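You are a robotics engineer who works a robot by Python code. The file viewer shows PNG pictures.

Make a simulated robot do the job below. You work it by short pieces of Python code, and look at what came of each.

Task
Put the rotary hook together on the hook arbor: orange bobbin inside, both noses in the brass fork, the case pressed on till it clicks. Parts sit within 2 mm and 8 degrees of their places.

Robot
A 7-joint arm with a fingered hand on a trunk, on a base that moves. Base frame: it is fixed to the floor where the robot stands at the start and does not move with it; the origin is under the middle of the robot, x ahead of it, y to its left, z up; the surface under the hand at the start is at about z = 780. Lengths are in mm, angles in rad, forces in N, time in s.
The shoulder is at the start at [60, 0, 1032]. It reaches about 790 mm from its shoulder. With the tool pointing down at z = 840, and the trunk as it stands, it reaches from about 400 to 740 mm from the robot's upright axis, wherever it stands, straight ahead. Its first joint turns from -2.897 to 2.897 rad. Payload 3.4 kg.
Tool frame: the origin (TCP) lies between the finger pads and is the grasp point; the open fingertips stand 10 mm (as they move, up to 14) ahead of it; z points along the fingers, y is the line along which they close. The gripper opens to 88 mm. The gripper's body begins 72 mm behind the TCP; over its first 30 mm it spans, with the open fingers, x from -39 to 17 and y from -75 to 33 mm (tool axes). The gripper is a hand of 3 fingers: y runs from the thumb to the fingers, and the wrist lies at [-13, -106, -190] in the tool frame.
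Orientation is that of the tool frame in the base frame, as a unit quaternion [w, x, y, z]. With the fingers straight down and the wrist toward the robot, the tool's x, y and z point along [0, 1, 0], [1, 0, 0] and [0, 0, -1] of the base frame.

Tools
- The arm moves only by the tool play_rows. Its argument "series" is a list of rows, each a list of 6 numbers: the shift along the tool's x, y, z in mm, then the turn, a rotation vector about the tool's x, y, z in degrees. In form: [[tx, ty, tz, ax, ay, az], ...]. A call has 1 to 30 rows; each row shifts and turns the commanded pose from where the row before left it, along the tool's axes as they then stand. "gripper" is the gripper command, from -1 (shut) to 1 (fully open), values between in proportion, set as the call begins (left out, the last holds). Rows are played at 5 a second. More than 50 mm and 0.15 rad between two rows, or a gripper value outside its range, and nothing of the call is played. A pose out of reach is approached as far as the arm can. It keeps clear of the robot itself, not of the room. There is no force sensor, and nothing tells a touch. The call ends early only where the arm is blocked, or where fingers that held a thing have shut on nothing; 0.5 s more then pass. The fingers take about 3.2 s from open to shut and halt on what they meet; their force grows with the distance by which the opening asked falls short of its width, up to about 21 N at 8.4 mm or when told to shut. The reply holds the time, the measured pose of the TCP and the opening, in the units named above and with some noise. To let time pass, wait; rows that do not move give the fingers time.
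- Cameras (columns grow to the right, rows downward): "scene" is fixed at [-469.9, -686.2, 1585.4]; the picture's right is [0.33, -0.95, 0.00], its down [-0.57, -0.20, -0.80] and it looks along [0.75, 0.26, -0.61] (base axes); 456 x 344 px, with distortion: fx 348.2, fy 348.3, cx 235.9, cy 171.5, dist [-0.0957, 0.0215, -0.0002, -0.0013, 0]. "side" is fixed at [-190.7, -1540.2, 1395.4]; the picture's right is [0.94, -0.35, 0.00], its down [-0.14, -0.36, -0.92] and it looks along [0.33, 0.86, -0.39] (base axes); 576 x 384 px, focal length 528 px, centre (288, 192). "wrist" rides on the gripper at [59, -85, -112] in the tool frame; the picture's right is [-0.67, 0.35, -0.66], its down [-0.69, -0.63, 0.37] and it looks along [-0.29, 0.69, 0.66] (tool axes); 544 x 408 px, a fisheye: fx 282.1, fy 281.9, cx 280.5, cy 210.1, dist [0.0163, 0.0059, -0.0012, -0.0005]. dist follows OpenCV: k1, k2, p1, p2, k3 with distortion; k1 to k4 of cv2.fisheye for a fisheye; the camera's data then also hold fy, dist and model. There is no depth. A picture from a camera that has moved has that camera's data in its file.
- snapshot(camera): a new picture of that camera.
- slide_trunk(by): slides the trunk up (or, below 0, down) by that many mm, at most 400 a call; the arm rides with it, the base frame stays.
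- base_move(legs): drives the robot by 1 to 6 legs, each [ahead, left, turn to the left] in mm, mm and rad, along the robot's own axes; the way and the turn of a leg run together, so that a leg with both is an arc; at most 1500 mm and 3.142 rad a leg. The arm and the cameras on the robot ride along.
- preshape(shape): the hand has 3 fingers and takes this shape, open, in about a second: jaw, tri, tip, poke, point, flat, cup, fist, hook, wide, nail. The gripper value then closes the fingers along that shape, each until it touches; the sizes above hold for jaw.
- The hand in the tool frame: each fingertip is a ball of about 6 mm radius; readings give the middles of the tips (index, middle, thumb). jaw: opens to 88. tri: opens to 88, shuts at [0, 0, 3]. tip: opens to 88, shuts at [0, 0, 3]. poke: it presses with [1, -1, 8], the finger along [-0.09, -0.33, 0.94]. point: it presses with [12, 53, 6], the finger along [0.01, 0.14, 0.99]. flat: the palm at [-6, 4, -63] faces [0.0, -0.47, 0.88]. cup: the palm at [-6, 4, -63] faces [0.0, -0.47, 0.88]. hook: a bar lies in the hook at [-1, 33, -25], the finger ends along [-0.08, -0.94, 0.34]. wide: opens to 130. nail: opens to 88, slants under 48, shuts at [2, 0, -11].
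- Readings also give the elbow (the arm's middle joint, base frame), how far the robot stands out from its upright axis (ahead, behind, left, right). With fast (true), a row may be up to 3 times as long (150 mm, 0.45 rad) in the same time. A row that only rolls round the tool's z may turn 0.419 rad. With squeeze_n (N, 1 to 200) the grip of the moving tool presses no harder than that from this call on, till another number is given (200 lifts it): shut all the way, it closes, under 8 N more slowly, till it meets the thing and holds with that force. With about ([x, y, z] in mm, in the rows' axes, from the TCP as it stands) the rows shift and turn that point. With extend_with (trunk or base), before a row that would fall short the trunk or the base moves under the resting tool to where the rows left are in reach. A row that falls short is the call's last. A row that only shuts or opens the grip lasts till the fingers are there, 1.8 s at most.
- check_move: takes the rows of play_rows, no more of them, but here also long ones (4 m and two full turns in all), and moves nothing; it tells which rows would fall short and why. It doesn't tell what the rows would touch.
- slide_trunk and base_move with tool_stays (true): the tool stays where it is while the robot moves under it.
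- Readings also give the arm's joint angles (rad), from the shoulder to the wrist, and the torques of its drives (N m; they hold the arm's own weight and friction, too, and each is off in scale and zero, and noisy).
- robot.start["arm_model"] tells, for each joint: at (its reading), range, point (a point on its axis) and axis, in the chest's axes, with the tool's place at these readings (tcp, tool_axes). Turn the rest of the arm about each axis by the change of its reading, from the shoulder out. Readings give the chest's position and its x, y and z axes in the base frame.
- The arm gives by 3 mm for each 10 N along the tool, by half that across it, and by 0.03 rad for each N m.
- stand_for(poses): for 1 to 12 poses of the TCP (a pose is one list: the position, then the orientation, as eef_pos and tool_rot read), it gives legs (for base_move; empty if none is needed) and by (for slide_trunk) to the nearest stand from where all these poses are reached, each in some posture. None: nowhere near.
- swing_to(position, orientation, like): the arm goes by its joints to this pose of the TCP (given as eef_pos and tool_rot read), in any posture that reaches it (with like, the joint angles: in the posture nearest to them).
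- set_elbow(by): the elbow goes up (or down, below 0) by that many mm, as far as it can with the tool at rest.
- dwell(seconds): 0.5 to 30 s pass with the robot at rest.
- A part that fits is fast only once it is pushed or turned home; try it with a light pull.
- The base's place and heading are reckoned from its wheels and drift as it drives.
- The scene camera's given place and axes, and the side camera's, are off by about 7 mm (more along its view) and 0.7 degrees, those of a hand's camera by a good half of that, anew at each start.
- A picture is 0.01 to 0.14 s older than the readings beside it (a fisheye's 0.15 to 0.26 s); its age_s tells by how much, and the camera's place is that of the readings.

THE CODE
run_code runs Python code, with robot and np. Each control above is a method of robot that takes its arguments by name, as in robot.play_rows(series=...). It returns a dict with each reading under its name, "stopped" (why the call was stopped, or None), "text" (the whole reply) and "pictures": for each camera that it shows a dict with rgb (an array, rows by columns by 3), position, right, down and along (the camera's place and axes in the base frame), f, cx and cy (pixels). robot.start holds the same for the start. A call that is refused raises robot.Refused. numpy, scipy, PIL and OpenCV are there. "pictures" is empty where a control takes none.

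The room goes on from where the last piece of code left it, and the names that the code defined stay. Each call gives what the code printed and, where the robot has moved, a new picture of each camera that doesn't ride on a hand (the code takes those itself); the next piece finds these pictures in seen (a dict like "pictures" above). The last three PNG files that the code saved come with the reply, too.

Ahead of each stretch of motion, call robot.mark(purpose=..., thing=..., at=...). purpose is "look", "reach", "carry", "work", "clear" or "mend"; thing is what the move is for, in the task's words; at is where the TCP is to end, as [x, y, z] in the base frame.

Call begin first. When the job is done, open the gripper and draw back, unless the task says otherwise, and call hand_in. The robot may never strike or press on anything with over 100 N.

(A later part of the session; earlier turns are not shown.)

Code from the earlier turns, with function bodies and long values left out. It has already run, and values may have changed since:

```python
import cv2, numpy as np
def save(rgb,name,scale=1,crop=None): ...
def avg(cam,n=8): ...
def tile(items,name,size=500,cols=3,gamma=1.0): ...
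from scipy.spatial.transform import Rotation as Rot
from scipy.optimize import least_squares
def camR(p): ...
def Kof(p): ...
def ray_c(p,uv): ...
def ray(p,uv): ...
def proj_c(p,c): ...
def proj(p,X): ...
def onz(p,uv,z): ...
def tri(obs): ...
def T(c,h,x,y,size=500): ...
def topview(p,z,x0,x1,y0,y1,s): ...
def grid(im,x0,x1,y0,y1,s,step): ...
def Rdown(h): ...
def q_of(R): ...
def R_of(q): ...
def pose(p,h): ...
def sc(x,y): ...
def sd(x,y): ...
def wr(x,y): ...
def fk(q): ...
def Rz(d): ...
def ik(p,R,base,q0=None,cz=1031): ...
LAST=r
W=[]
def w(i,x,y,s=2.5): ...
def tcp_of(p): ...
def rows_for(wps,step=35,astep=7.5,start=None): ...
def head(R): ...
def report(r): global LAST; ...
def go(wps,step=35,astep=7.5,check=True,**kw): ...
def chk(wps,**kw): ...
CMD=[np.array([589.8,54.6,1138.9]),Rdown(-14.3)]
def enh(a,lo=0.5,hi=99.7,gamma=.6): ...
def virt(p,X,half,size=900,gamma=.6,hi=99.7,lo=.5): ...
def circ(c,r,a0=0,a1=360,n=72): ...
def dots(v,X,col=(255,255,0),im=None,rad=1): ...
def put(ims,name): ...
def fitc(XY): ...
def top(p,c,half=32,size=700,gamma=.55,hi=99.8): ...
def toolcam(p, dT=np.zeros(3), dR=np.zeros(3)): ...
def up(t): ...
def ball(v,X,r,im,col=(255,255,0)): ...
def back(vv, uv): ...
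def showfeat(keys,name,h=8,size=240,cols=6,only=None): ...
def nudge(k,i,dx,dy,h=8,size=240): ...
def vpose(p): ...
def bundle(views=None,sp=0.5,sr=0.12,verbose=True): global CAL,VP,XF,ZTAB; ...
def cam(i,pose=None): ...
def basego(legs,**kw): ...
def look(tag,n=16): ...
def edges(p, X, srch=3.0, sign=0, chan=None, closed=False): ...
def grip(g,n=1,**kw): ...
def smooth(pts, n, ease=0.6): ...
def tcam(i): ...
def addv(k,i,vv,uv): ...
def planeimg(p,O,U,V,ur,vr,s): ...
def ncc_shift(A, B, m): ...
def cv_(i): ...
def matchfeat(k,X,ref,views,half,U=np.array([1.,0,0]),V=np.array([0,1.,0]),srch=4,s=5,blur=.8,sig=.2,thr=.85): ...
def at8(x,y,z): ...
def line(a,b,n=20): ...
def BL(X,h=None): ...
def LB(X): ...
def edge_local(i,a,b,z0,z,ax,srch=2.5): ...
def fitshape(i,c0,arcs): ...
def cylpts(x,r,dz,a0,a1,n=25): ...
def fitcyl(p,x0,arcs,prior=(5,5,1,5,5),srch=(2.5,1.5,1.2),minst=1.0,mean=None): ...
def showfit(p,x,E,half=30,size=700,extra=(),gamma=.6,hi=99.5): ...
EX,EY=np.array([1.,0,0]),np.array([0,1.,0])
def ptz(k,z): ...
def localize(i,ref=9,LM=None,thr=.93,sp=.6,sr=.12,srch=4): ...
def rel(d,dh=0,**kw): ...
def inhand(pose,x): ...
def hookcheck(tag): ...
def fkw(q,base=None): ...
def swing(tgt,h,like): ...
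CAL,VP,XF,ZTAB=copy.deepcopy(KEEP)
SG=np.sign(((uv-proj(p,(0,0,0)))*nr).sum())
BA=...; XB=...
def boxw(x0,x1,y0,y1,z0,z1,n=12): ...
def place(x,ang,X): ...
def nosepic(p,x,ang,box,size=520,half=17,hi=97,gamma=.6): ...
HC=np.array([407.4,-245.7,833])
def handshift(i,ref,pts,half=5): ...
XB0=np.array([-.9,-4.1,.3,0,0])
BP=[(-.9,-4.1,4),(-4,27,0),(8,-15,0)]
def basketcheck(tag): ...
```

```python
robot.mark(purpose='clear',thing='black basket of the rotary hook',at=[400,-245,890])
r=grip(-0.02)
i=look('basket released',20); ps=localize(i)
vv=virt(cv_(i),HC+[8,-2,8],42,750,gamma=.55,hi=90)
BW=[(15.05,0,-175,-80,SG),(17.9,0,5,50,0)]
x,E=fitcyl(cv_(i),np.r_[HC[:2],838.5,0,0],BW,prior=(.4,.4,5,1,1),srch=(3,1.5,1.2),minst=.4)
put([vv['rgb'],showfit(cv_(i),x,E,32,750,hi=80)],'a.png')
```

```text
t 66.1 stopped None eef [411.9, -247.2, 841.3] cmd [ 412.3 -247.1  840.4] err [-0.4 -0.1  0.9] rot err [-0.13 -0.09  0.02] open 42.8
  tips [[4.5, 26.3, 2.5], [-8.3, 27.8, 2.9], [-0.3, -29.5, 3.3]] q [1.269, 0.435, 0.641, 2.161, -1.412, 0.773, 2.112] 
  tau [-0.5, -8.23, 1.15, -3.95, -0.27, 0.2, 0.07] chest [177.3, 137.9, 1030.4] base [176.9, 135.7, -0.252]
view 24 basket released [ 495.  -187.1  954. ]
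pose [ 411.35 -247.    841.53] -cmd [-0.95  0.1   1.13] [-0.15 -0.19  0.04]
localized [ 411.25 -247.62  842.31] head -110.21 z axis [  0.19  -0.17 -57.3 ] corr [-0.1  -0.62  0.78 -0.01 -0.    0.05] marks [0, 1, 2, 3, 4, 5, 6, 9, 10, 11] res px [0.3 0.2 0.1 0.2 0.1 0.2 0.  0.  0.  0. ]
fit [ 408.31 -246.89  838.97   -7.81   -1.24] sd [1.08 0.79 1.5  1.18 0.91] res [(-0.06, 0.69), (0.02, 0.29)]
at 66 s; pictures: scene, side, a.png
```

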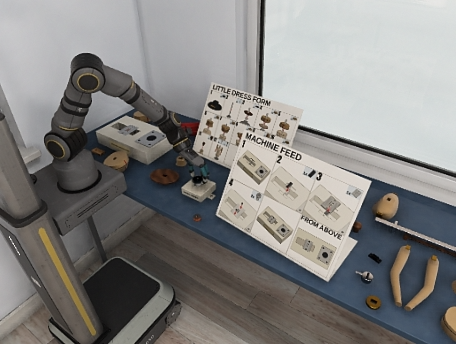

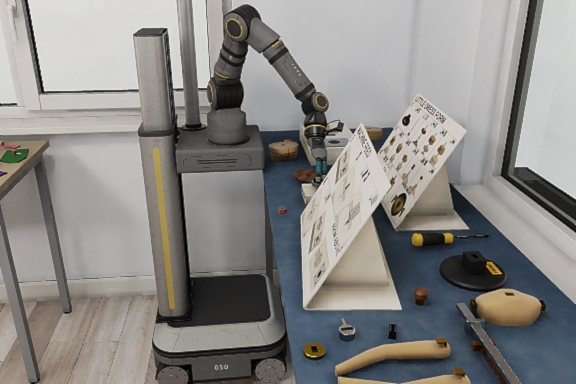

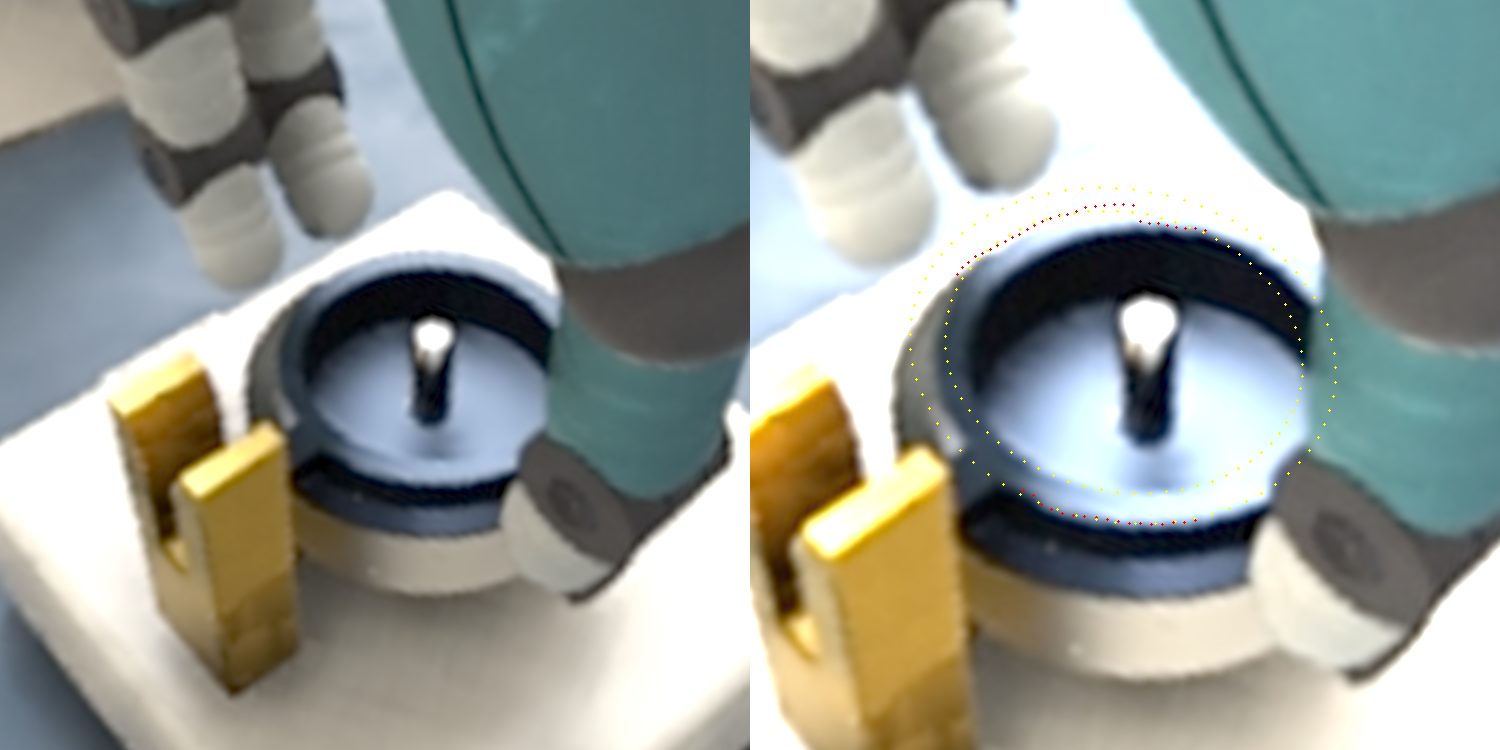

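```python
x,E=fitcyl(cv_(24),np.r_[HC[:2],837.3,0,0],[(15.05,0,-180,-70,SG),(17.9,0,5,50,0)],prior=(.3,.3,5,.5,.5),srch=(1.3,1.2),minst=.4); a=showfit(cv_(24),x,E,32,750,hi=80,extra=[(2.4,4)])
def simq(wp,q=None):
    q=np.array(LAST['joint angles'] if q is None else q); off=fkw(q)[0]-CMD[0]; out=[]
    for w_ in wp:
        R=Rdown(w_[1]) if np.isscalar(w_[1]) else w_[1]; qq=q.copy()
        f=lambda z: np.r_[fkw(z)[0]-off-np.array(w_[0]),200*Rot.from_matrix(fkw(z)[1]@R.T).as_rotvec(),.5*(z-qq)]
        q=least_squares(f,q).x; out.append(np.r_[q,fkw(q)[2][3]])
    return np.array(out)
wp=smooth([(412,-247,865,-110.3),(385,-255,892,-111),(320,-280,895,-114),(284,-295,872,-117)],22)
print(simq(wp+[((284,-295,z),-117) for z in (850,830,810,790)])[::3]); chk(wp)
put(a,'a.png')
```

```text
fit [ 407.5  -245.46  838.17   -0.02    0.64] sd [0.27 0.23 0.38 0.39 0.38] res [(-0.03, 0.16), (-0.03, 0.18)]
max step 13.70265580072275 0.6132749124046057
[[   1.27    0.43    0.65    2.16   -1.39    0.78    2.09  263.88   -9.86 1257.54]
 [   1.29    0.38    0.67    2.16   -1.33    0.78    2.03  261.35    0.34 1263.46]
 [   1.35    0.3     0.7     2.16   -1.23    0.76    1.92  256.24   18.36 1272.51]
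 [   1.43    0.23    0.68    2.18   -1.17    0.7     1.81  248.87   34.67 1279.35]
 [   1.51    0.21    0.64    2.19   -1.16    0.63    1.74  241.75   38.39 1280.87]
 [   1.55    0.22    0.6     2.18   -1.18    0.6     1.72  235.94   34.83 1279.71]
 [   1.56    0.26    0.56    2.18   -1.25    0.58    1.77  231.61   24.46 1275.78]
 [   1.56    0.29    0.54    2.17   -1.3     0.57    1.8   229.11   17.33 1272.75]
 [   1.49    0.49    0.46    2.17   -1.65    0.59    2.15  226.81  -27.94 1247.5 ]]
22 every row is in reach
fingertips at the last pose, as now bent (base frame): [[275.0, -322.0, 870.0], [262.0, -316.0, 870.0], [296.0, -269.0, 870.0]]
at 66 s; pictures: scene, side, a.png
```

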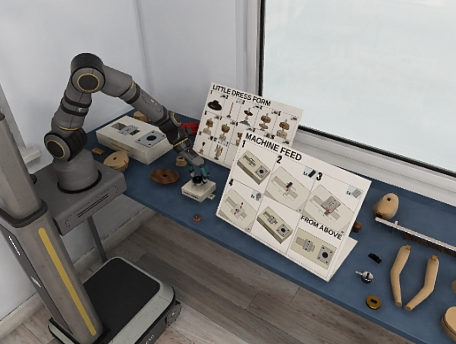

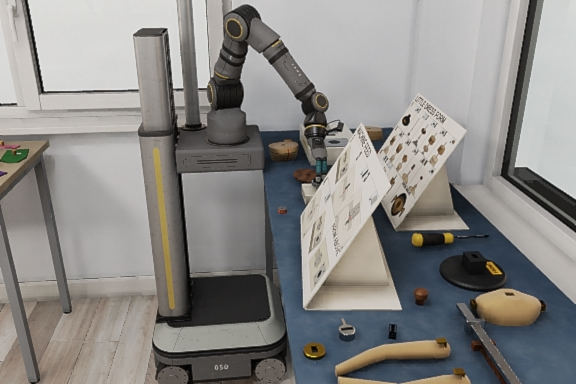

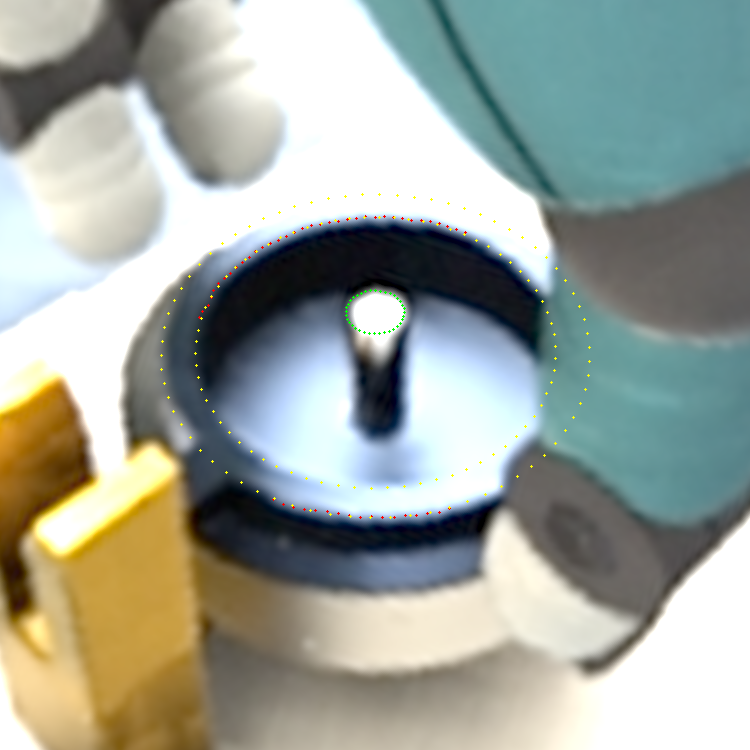

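```python
robot.mark(purpose='reach',thing='orange bobbin',at=[282,-296,790])
r=go(wp)
i=look('bobbin high',20); save(W[i]['rgb'],'wrist.png',2.5)
vb=virt(cv_(i),(280,-295,787),30,700); put([top(cv_(i),(280,-295,790),30),vb['rgb']],'b.png')
```

```text
t 71.1 stopped None eef [282.2, -294.9, 871.5] cmd [ 284. -295.  872.] err [-1.8  0.1 -0.5] rot err [ 0.08 -0.14  0.18] open 43.8
  tips [[4.5, 26.3, 2.5], [-8.3, 27.8, 2.9], [-0.3, -29.5, 3.3]] q [1.574, 0.295, 0.543, 2.173, -1.3, 0.567, 1.798] 
  tau [-0.86, -7.13, 0.39, -4.85, -0.29, 0.13, 0.1] chest [177.1, 137.9, 1030.6] base [176.9, 135.7, -0.252]
view 25 bobbin high [ 371.9 -246.2  984.9]
pose [ 281.9  -295.13  871.9 ] -cmd [-2.1  -0.13 -0.1 ] [ 0.09 -0.23  0.22]
at 71 s; pictures: scene, side, wrist.png, b.png
```

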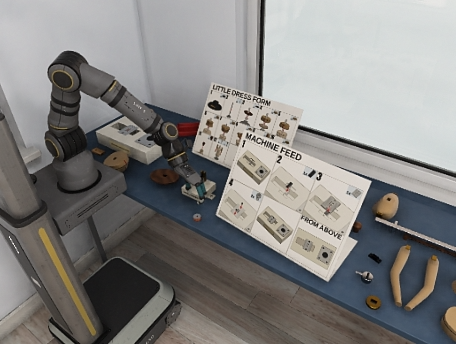

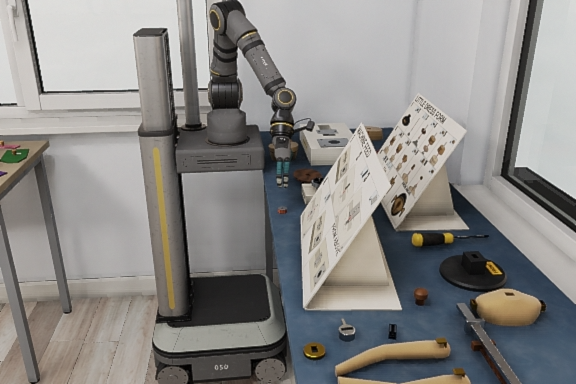

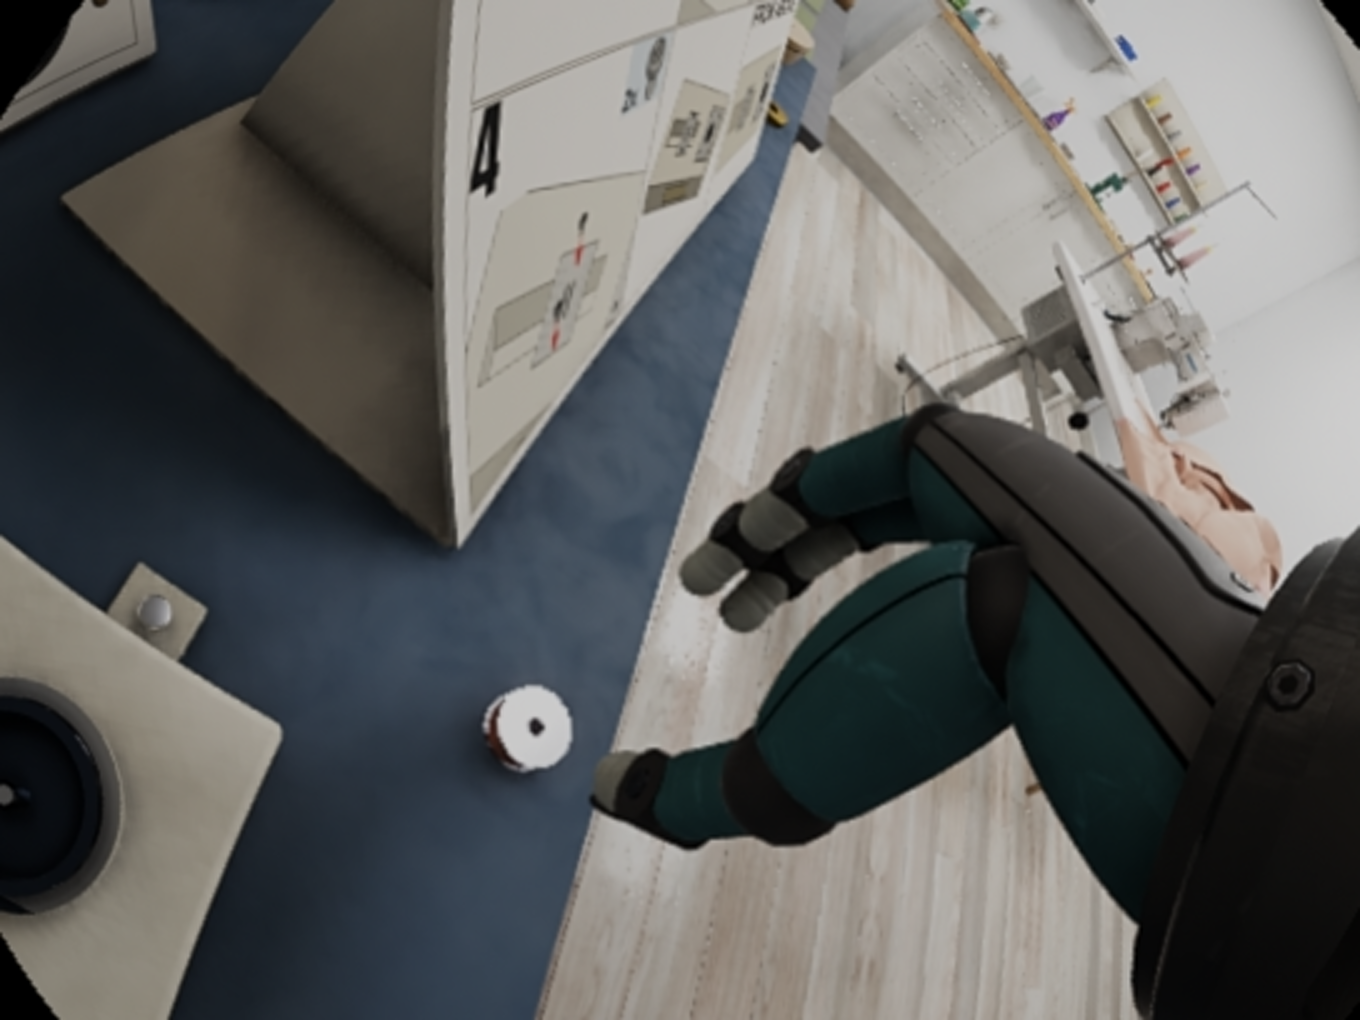

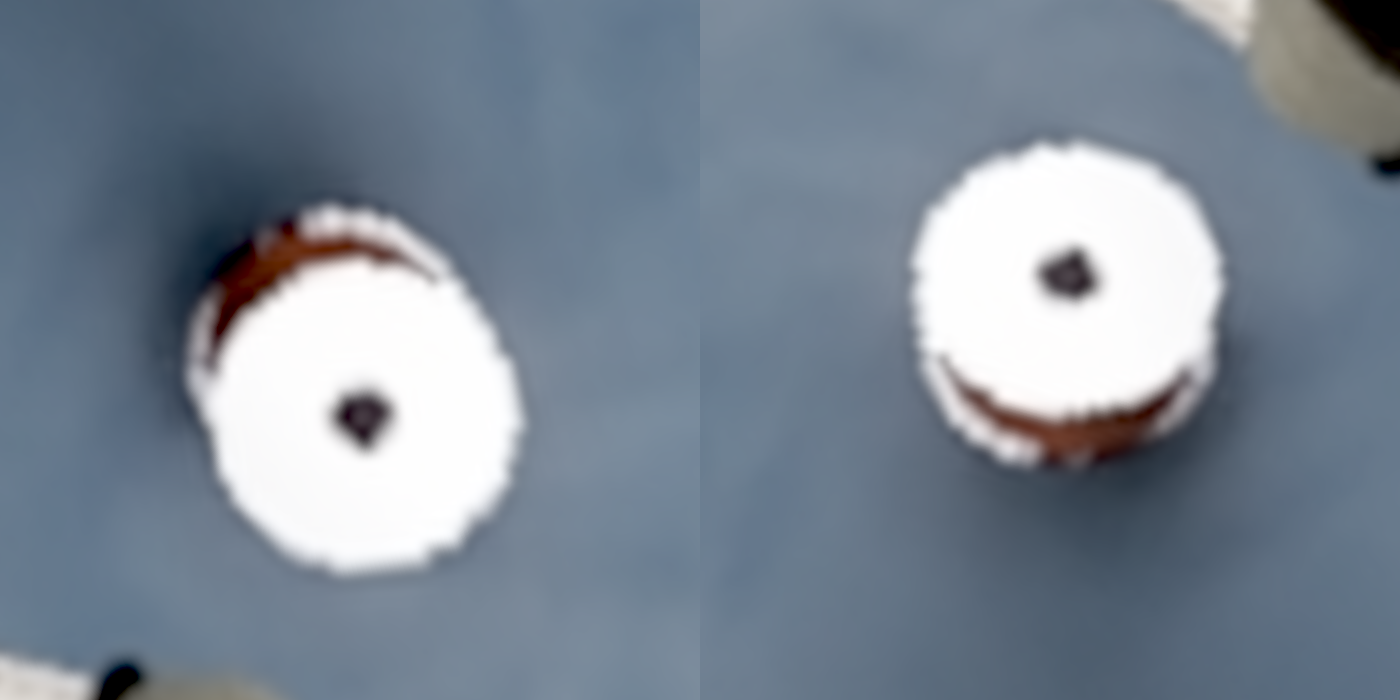

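```python
def tcp_for(c,h,X,Y): R=Rdown(h); return np.array(c,float)-R[:,1]*X-R[:,0]*Y
t=tcp_for((274.9,-295.9,0),-117,-1.0,-2.7); print(t)
r=go([(t+[1.3,0,835],-117,10),(t+[1.3,0,803],-117,7)],gripper=-0.12)
i=look('bobbin low',20)
BO=[(12.8,0,0,360)]
x,E=fitcyl(cv_(i),(274.9,-295.9,791,0,0),[(12.8,0,-170,50),(12.8,-11,-20,50)],prior=(5,5,.2,.3,.3),srch=(2.5,1.5,1.2)); put(showfit(cv_(i),x,E,36,900,gamma=.7),'a.png')
```

```text
[ 276.85 -298.02    0.  ]
t 73.3 stopped None eef [277.6, -298.2, 803.3] cmd [ 278.15 -298.02  803.  ] err [-0.55 -0.18  0.3 ] rot err [ 0.11 -0.03  0.18] open 38.4
  tips [[5.2, 25.1, 3.6], [-8.9, 25.1, 2.4], [0.2, -25.9, 2.6]] q [1.511, 0.515, 0.456, 2.164, -1.696, 0.576, 2.164] 
  tau [-0.89, -8.33, 0.79, -3.8, -0.26, 0.26, 0.11] chest [177.1, 137.8, 1030.5] base [176.9, 135.7, -0.252]
view 26 bobbin low [ 367.8 -248.4  917.3]
pose [ 277.57 -298.01  804.04] -cmd [-0.58  0.    1.04] [ 0.1  -0.15  0.3 ]
fit [ 273.74 -296.81  787.5    -0.18    1.95] sd [0.65 0.42 0.97 0.36 0.63] res [(-0.04, 0.39), (0.62, 0.55)]
at 73 s; pictures: scene, side, a.png
```

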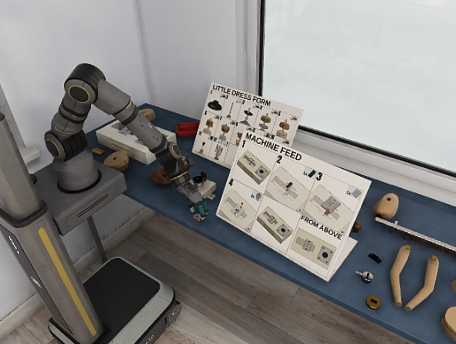

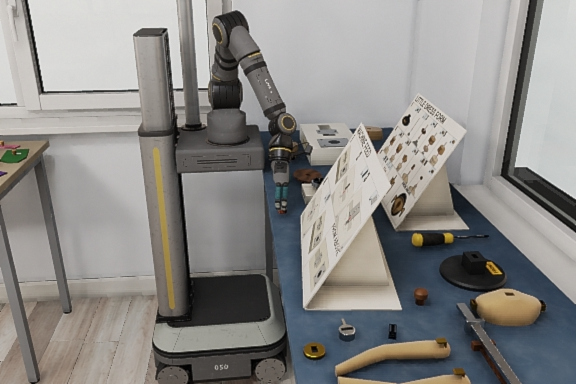

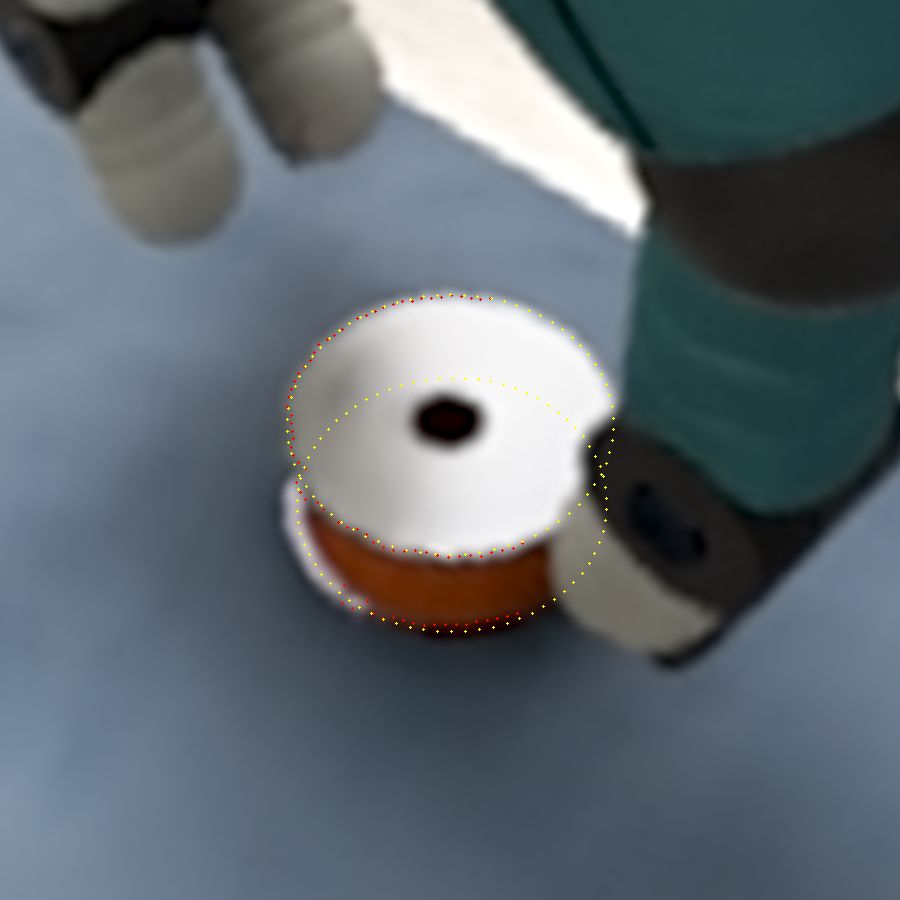

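```python
r=rel((0,0,-13.7),step=3.5)
r=grip(-1,squeeze_n=8)
i=look('bobbin gripped',20)
BO=[(12.5,0,-75,150)]
x,E=fitcyl(tcam(i),(-1,-2.7,0.5,0,0),BO,prior=(5,5,.3,3,3),srch=(3,1.5,1.2)); put(showfit(tcam(i),x,E,36,900,gamma=.7,extra=[(12.5,-11),(2.8,0)]),'a.png')
```

```text
t 74.6 stopped None eef [277.1, -298.0, 790.7] cmd [ 278.15 -298.02  789.3 ] err [-1.05  0.02  1.4 ] rot err [ 0.08 -0.14  0.29] open 38.4
  tips [[5.2, 25.1, 3.6], [-8.9, 25.1, 2.4], [0.2, -25.9, 2.6]] q [1.497, 0.56, 0.44, 2.155, -1.763, 0.585, 2.229] 
  tau [-0.49, -8.54, 0.83, -3.54, -0.24, 0.26, 0.1] chest [177.1, 137.8, 1030.5] base [176.9, 135.7, -0.252]
t 76.1 stopped None eef [276.8, -298.0, 790.6] cmd [ 278.15 -298.02  789.3 ] err [-1.35  0.02  1.3 ] rot err [ 0.08 -0.14  0.29] open 18.2
  tips [[5.6, 13.6, 2.7], [-10.2, 16.2, 3.3], [-0.3, -14.7, 2.0]] q [1.497, 0.56, 0.44, 2.155, -1.763, 0.585, 2.229] 
  tau [-0.49, -8.77, 1.05, -3.52, -0.21, 0.27, 0.08] chest [177.1, 137.8, 1030.5] base [176.9, 135.7, -0.252]
view 27 bobbin gripped [ 367.4 -248.9  902.9]
pose [ 277.05 -298.15  790.42] -cmd [-1.1  -0.13  1.12] [ 0.11 -0.24  0.37]
fit [ 1.   -5.06  0.53 -2.23  0.61] sd [0.25 0.17 0.3  0.56 0.59] res [(0.03, 0.37)]
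at 76 s; pictures: scene, side, a.png
```

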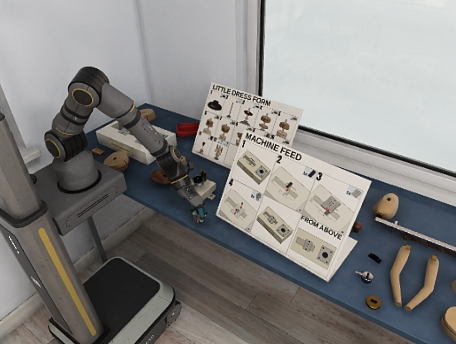

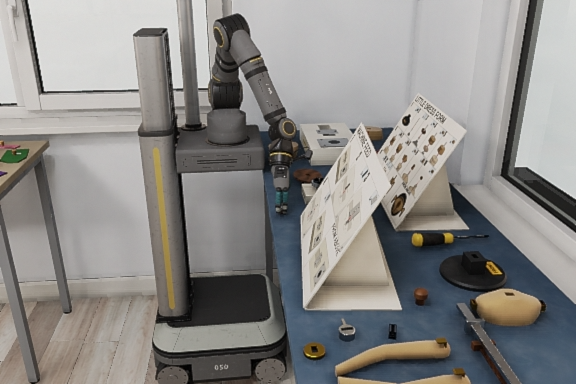

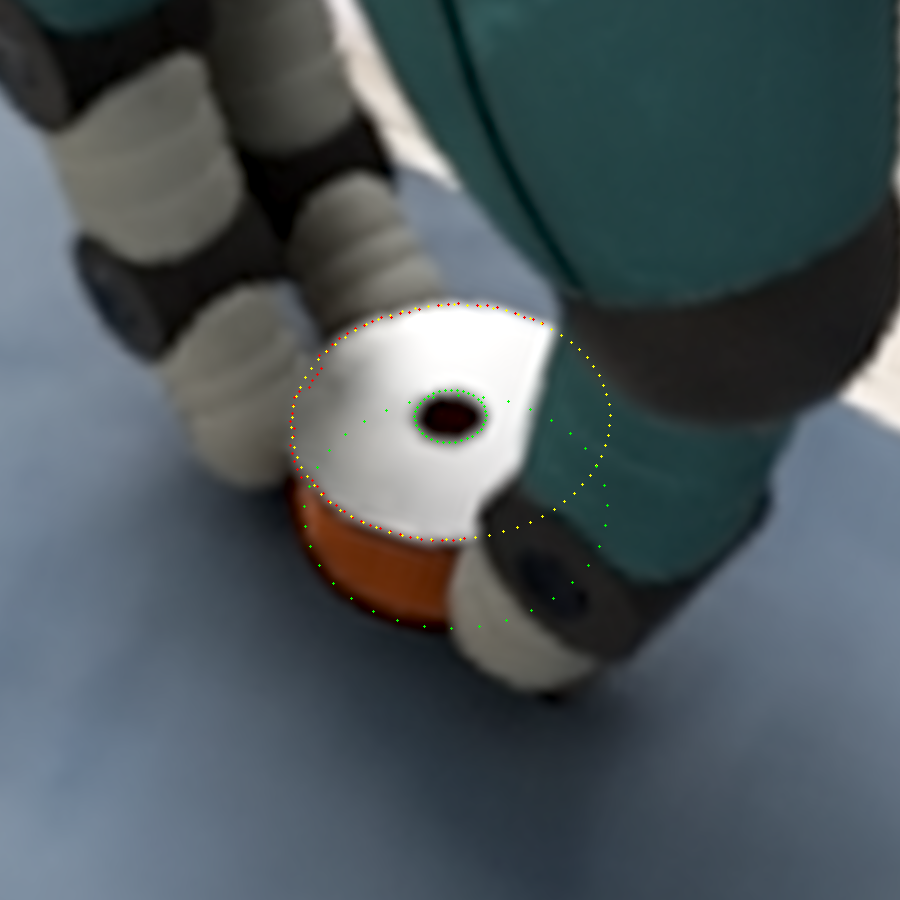

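```python
robot.mark(purpose='carry',thing='orange bobbin',at=[412.5,-246.3,847])
wp=smooth([(280,-297,825,-117),(325,-278,872,-115),(395,-252,884,-111),(413.2,-245.8,870,-110.3)],22)
r=go(wp+[((413.3,-245.6,860),-110.3,3.5)])
ST=np.array([407.5,-245.55,842]); XO=x.copy()
def bobcheck(tag):
    global XO
    i=look(tag,16); ps=localize(i)
    x,E=fitcyl(tcam(i),XO,[(12.5,0,-75,-10),(12.5,0,70,145),(2.6,0,0,360)],prior=(5,5,.3,3,3),srch=(2,1.5,1.2),mean=(1,-5,.3,0,0)); XO=x; print('bobbin off',inhand(ps,x)-ST)
    vv=virt(cv_(i),HC+[4,-2,12],42,750,gamma=.6); put([dots(vv,circ(ST,2.4,n=25)),showfit(tcam(i),x,E,30,750,gamma=.6,extra=[(12.5,-11)])],'a.png')
bobcheck('bobbin over stud')
```

```text
max step 16.116533435055974 0.7994187349816713
t 81.7 stopped None eef [413.2, -248.7, 860.2] cmd [ 413.3 -245.6  860. ] err [-0.1 -3.1  0.2] rot err [-0.19  0.27 -0.21] open 17.0
  tips [[4.8, 13.5, 3.5], [-8.4, 16.0, 2.9], [-0.5, -16.8, 3.1]] q [1.29, 0.384, 0.672, 2.149, -1.325, 0.789, 2.028] 
  tau [-0.93, -7.25, 1.03, -4.55, -0.29, 0.28, 0.07] chest [177.3, 137.9, 1030.5] base [176.9, 135.7, -0.252]
view 28 bobbin over stud [ 498.1 -188.   974.6]
pose [ 413.19 -248.04  861.46] -cmd [-0.11 -2.44  1.46] [-0.14  0.14 -0.13]
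localized [ 412.62 -247.4   861.52] head -110.36 z axis [ -0.12  -0.11 -57.3 ] corr [-0.58  0.64  0.06  0.03 -0.02  0.06] marks [0, 1, 2, 3, 4, 5, 6, 7, 8, 9, 10, 11] res px [0.1 0.1 0.2 0.1 0.2 0.2 0.1 0.1 0.  0.1 0.  0. ]
fit [ 0.18 -5.41  0.33 -1.15  0.07] sd [0.23 0.18 0.3  0.68 0.77] res [(-0.01, 0.24), (-0.01, 0.34), (-0.14, 0.2)]
bobbin off [-0.02 -0.13 19.86]
at 82 s; pictures: scene, side, a.png
```

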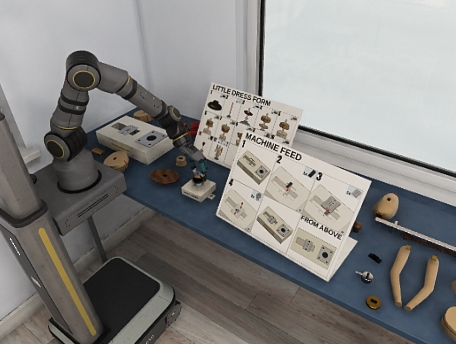

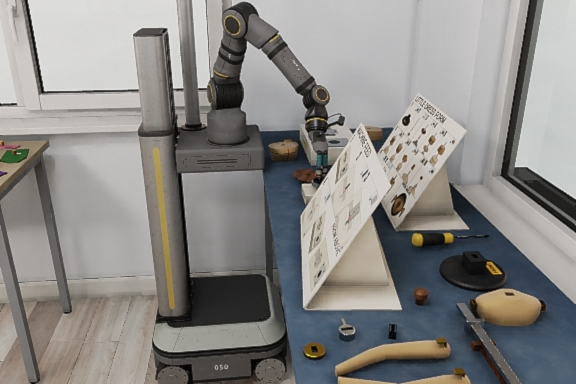

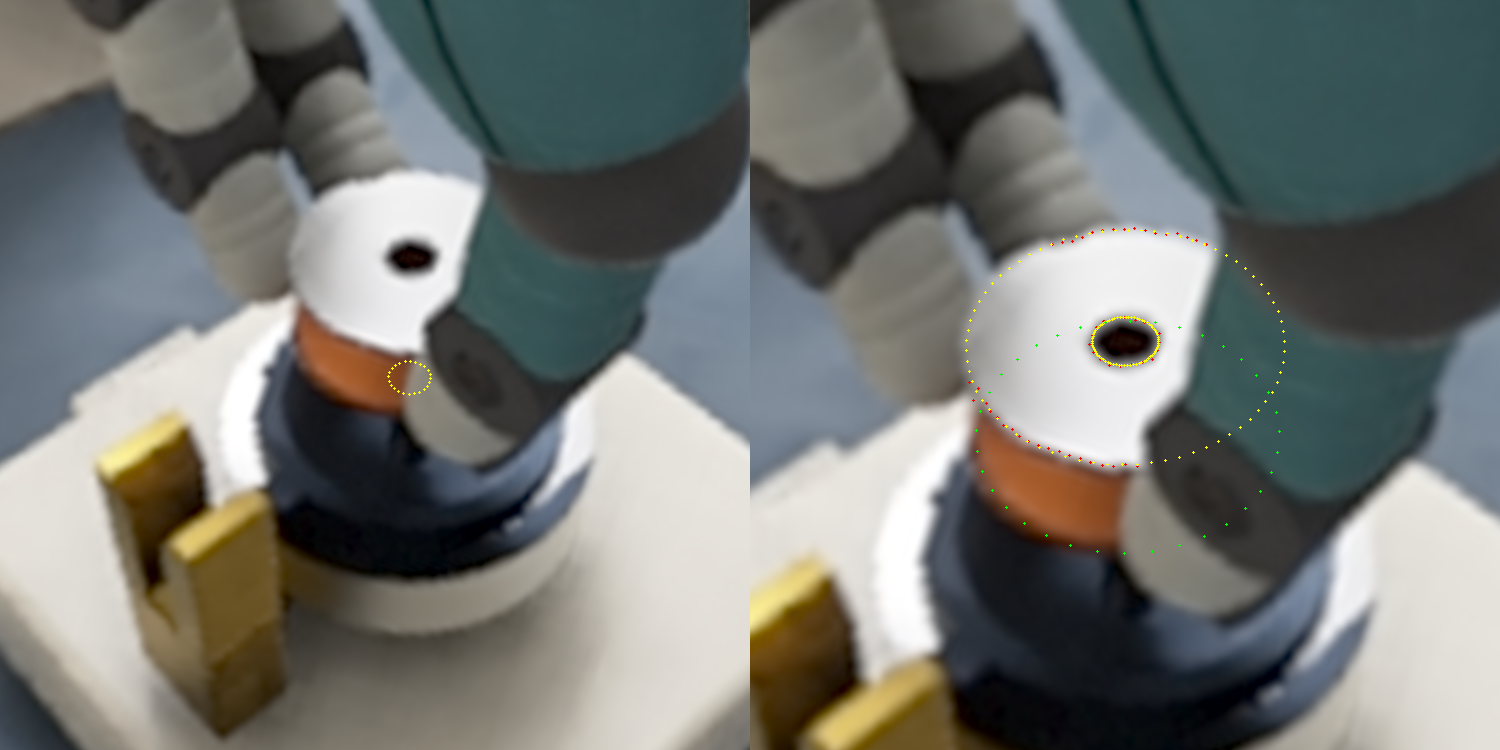

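```python
r=rel((0.1,-0.3,-7.3),step=2.5)
bobcheck('bobbin at stud')
off=inhand(VP[len(W)-1],XO)-ST
if np.hypot(*off[:2])<1.2:
    r=go([(CMD[0]+[-off[0],-off[1],-.8],CMD[1]),(CMD[0]+[-off[0],-off[1],-6.3],CMD[1])],step=1.9)
    bobcheck('bobbin on stud')
```

```text
t 82.6 stopped None eef [413.0, -246.3, 852.4] cmd [ 413.4 -245.9  852.7] err [-0.4 -0.4 -0.3] rot err [-0.07  0.25 -0.09] open 17.3
  tips [[5.8, 14.0, 2.6], [-8.4, 16.0, 2.9], [1.8, -16.4, 2.8]] q [1.276, 0.403, 0.656, 2.155, -1.358, 0.785, 2.063] 
  tau [-0.85, -7.29, 0.89, -3.93, -0.36, 0.15, 0.1] chest [177.4, 137.9, 1030.5] base [176.9, 135.7, -0.252]
view 29 bobbin at stud [ 496.5 -186.9  965.8]
pose [ 412.42 -246.45  853.15] -cmd [-0.98 -0.55  0.45] [-0.12  0.1  -0.01]
localized [ 412.86 -246.73  854.28] head -110.31 z axis [ -0.11  -0.13 -57.3 ] corr [ 0.44 -0.28  1.12 -0.01  0.01 -0.  ] marks [0, 1, 2, 3, 4, 5, 6, 7, 8, 9, 10, 11] res px [0.  0.1 0.2 0.  0.2 0.3 0.1 0.  0.6 0.  0.1 0. ]
fit [ 0.27 -4.85  0.37 -1.08 -0.67] sd [0.25 0.18 0.31 0.72 0.81] res [(-0.05, 0.53), (-0.02, 0.23), (-0.26, 0.23)]
bobbin off [ 0.72  0.25 12.66]
t 83.8 stopped None eef [412.2, -246.3, 848.8] cmd [ 412.68 -246.15  846.4 ] err [-0.48 -0.15  2.4 ] rot err [-0.19  0.27 -0.09] open 17.8
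  tips [[5.8, 14.0, 2.6], [-8.4, 16.0, 2.9], [0.3, -16.0, 2.8]] q [1.269, 0.417, 0.648, 2.157, -1.379, 0.782, 2.084] 
  tau [-0.89, -7.42, 0.94, -3.9, -0.36, 0.17, 0.11] chest [177.3, 137.9, 1030.5] base [176.9, 135.7, -0.252]
view 30 bobbin on stud [ 497.1 -187.6  960.1]
pose [ 412.17 -246.57  848.5 ] -cmd [-0.51 -0.42  2.1 ] [-0.13  0.14 -0.1 ]
localized [ 412.31 -246.83  849.54] head -110.41 z axis [ -0.13  -0.16 -57.3 ] corr [ 0.14 -0.26  1.04 -0.03 -0.01 -0.01] marks [0, 1, 2, 3, 4, 5, 6, 7, 9, 10, 11] res px [0.3 0.2 0.1 0.1 0.2 0.4 0.  0.  0.  0.3 0.1]
fit [ 0.35 -5.31  0.38 -2.69  1.47] sd [0.25 0.19 0.31 0.89 0.85] res [(-0.18, 0.58), (0.03, 0.28), (-0.2, 0.28)]
bobbin off [-0.28  0.24  7.93]
at 84 s; pictures: scene, side, a.png
```

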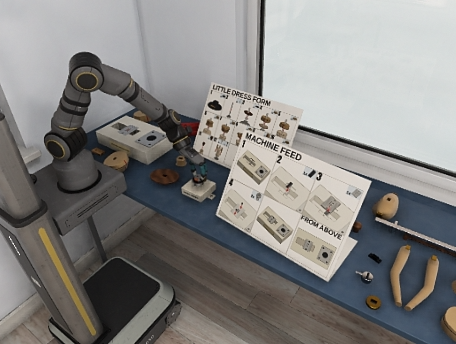

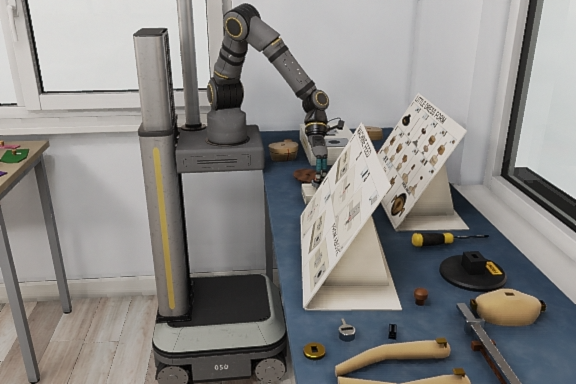

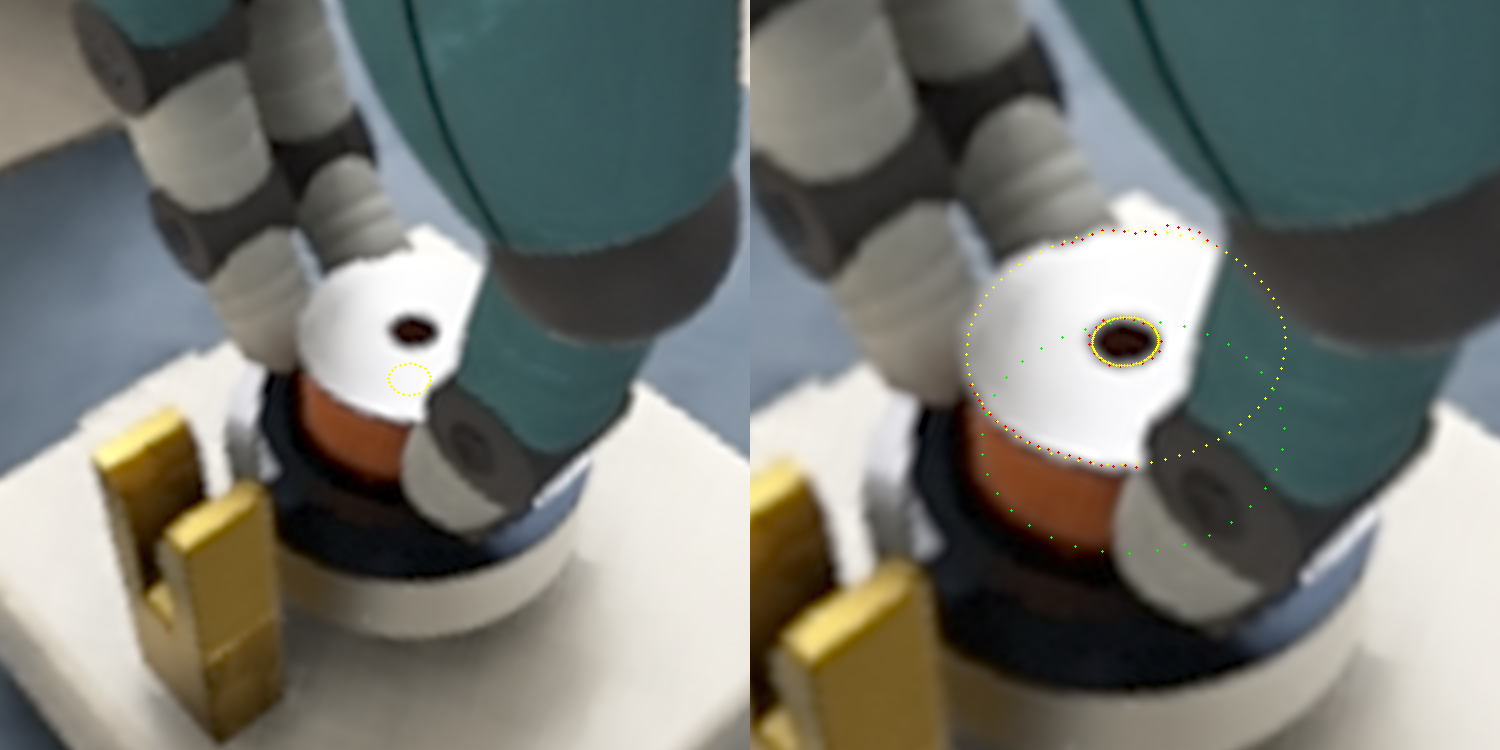

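```python
r=rel((0.1,-0.1,-1.5))
robot.mark(purpose='clear',thing='orange bobbin',at=[405,-235,900])
r=grip(-0.25)
i=look('bobbin released',16); ps=localize(i)
vv=virt(cv_(i),HC+[4,-2,8],38,900,gamma=.6); im=dots(vv,circ(ST,2.4,n=25)); dots(vv,circ(np.r_[ST[:2],838.5],12.5),(255,0,0),im); put(im,'a.png')
```

```text
t 84.6 stopped None eef [411.3, -248.1, 848.5] cmd [ 412.78 -246.25  844.9 ] err [-1.48 -1.85  3.6 ] rot err [-0.21  0.15 -0.21] open 17.8
  tips [[5.1, 12.8, 3.0], [-10.1, 15.7, 2.6], [0.4, -15.8, 2.3]] q [1.267, 0.421, 0.644, 2.154, -1.382, 0.782, 2.086] 
  tau [-0.17, -6.37, 0.8, -3.09, 0.02, 0.04, 0.02] chest [177.2, 138.3, 1030.6] base [176.9, 135.7, -0.252]
t 86.1 stopped None eef [412.2, -247.1, 845.9] cmd [ 412.78 -246.25  844.9 ] err [-0.58 -0.85  1.  ] rot err [-0.07  0.25 -0.09] open 35.2
  tips [[5.9, 22.9, 2.6], [-8.6, 23.7, 2.9], [-0.5, -22.4, 2.0]] q [1.265, 0.426, 0.642, 2.155, -1.388, 0.782, 2.091] 
  tau [-0.46, -7.99, 1.27, -4.16, -0.27, 0.22, 0.08] chest [177.3, 137.9, 1030.5] base [176.9, 135.7, -0.252]
view 31 bobbin released [ 496.4 -187.1  959. ]
pose [ 411.87 -246.93  846.57] -cmd [-0.91 -0.67  1.67] [-0.12  0.14 -0.02]
localized [ 411.82 -247.44  846.33] head -110.36 z axis [ -0.13  -0.1  -57.3 ] corr [-0.05 -0.52 -0.24  0.02 -0.01 -0.04] marks [0, 1, 2, 3, 4, 5, 6, 7, 9, 10, 11] res px [0.2 0.1 0.1 0.1 0.1 0.3 0.1 0.4 0.  0.1 0.2]
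at 86 s; pictures: scene, side, a.png
```

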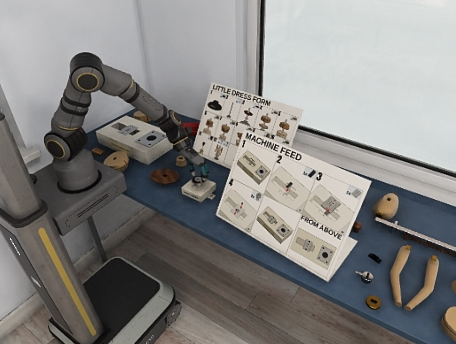

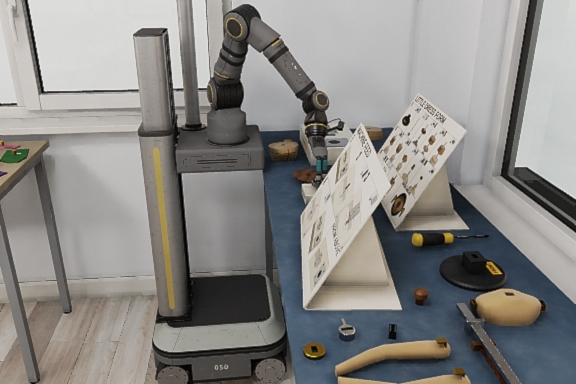

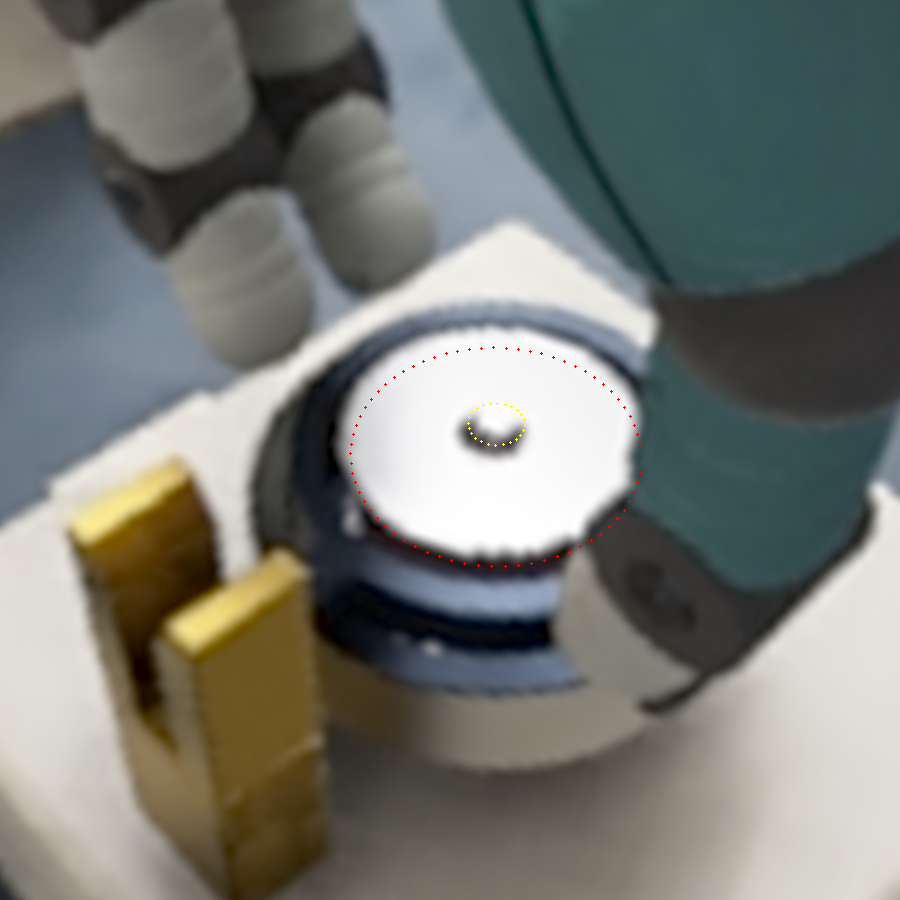

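```python
x,E=fitcyl(cv_(31),np.r_[ST[:2],840,0,0],[(12.5,0,-180,50)],prior=(.3,.3,5,2,2),srch=(1.5,1.2))
wp=smooth([(412,-244,885,-110),(375,-250,965,-75),(306,-303,1000,-16)],27,ease=.5)
print(simq(wp)[::4]); chk(wp)
robot.mark(purpose='reach',thing='bobbin case',at=[205,-835,795])
r=go(wp,gripper=0.15); print(r['elbow'])
```

```text
fit [ 407.92 -245.89  840.75   -1.37    1.26] sd [0.47 0.35 0.65 0.65 0.54] res [(-0.02, 0.19)]
max step 12.002970442363509 6.5170235359178434
[[   1.28    0.39    0.66    2.16   -1.35    0.78    2.05  262.77   -2.42 1261.84]
 [   1.34    0.27    0.72    2.15   -1.17    0.77    1.87  257.08   27.73 1276.24]
 [   1.48    0.05    0.73    2.2    -0.89    0.55    1.38  253.06   80.24 1290.65]
 [   1.36   -0.1     0.35    2.22    0.07    0.37   -0.04  248.16  114.75 1294.12]
 [   1.34   -0.03    0.12    2.09    0.63    0.62   -1.02  240.38   95.98 1293.18]
 [   1.41    0.12    0.08    1.89    0.7     0.9    -1.41  233.42   57.19 1286.42]
 [   1.46    0.24    0.07    1.72    0.69    1.09   -1.58  226.26   26.2  1276.3 ]]
27 every row is in reach
fingertips at the last pose, as now bent (base frame): [[329.0, -305.0, 998.0], [325.0, -318.0, 998.0], [283.0, -297.0, 999.0]]
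t 92.0 stopped None eef [304.9, -305.8, 1000.1] cmd [ 306. -303. 1000.] err [-1.1 -2.8  0.1] rot err [ 0.23 -0.11  0.06] open 49.1
  tips [[5.1, 30.4, 3.5], [-8.8, 30.8, 2.9], [0.5, -32.0, 1.6]] q [1.513, 0.302, 0.126, 1.642, 0.661, 1.148, -1.628] 
  tau [-0.23, -8.54, 0.25, -5.66, 0.41, 0.18, 0.03] chest [177.0, 137.8, 1030.7] base [176.9, 135.7, -0.252]
[219.7, 14.2, 1271.3]
at 92 s; pictures: scene, side
```

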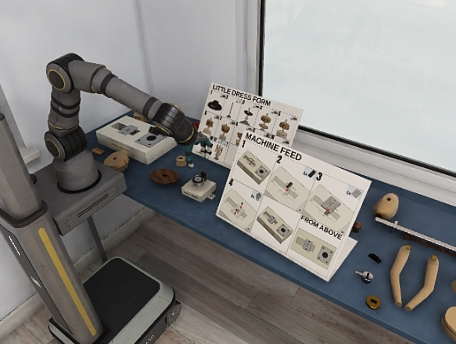

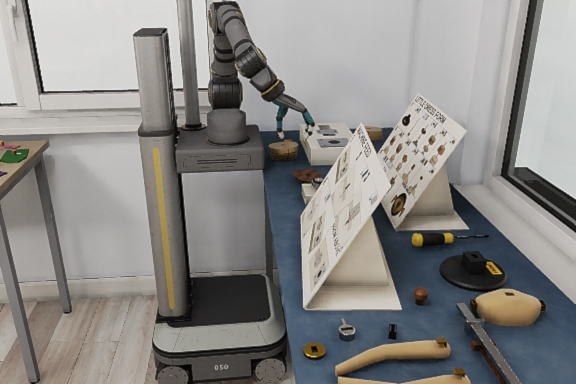

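```python
def basego(legs,**kw):
    def fr(r): a=np.array(r['chest axes']); return np.r_[r['chest position'][:2],0],np.degrees(np.arctan2(a[0][1],a[0][0]))
    o0,h0=fr(LAST); r=robot.base_move(legs=legs,**kw); o1,h1=fr(r)
    Rs=Rz(h1-h0); CMD[0]=Rs@(CMD[0]-o0)+o1; CMD[1]=Rs@CMD[1]; report(r); globals()['BASE']=(o1[0],o1[1],h1); return r
r=basego([[-30,-540,0]]); STAND=3; print(head(CMD[1]))
i=look('case high',16); save(W[i]['rgb'],'wrist.png',2.5)
vb=virt(cv_(i),(205,-830,790),45,700); put([top(cv_(i),(205,-830,795),45),vb['rgb']],'b.png')
```

```text
t 95.2 stopped None eef [139.9, -808.2, 1000.2] cmd [ 141.61 -808.14 1000.  ] err [-1.71 -0.06  0.2 ] rot err [ 0.14 -0.18  0.02] open 49.1
  tips [[5.1, 30.4, 3.5], [-8.8, 30.8, 2.9], [0.5, -32.0, 1.6]] q [1.515, 0.304, 0.126, 1.641, 0.661, 1.148, -1.63] 
  tau [-0.47, -9.26, 0.18, -5.13, 0.45, 0.02, 0.05] chest [14.8, -366.7, 1032.5] base [12.9, -366.6, -0.253]
-16.28490557824965
view 32 case high [  74.1 -728.3 1112.8]
pose [ 139.72 -808.23 1000.43] -cmd [-1.89 -0.09  0.43] [ 0.18 -0.16  0.05]
at 95 s; pictures: scene, side, wrist.png, b.png
```

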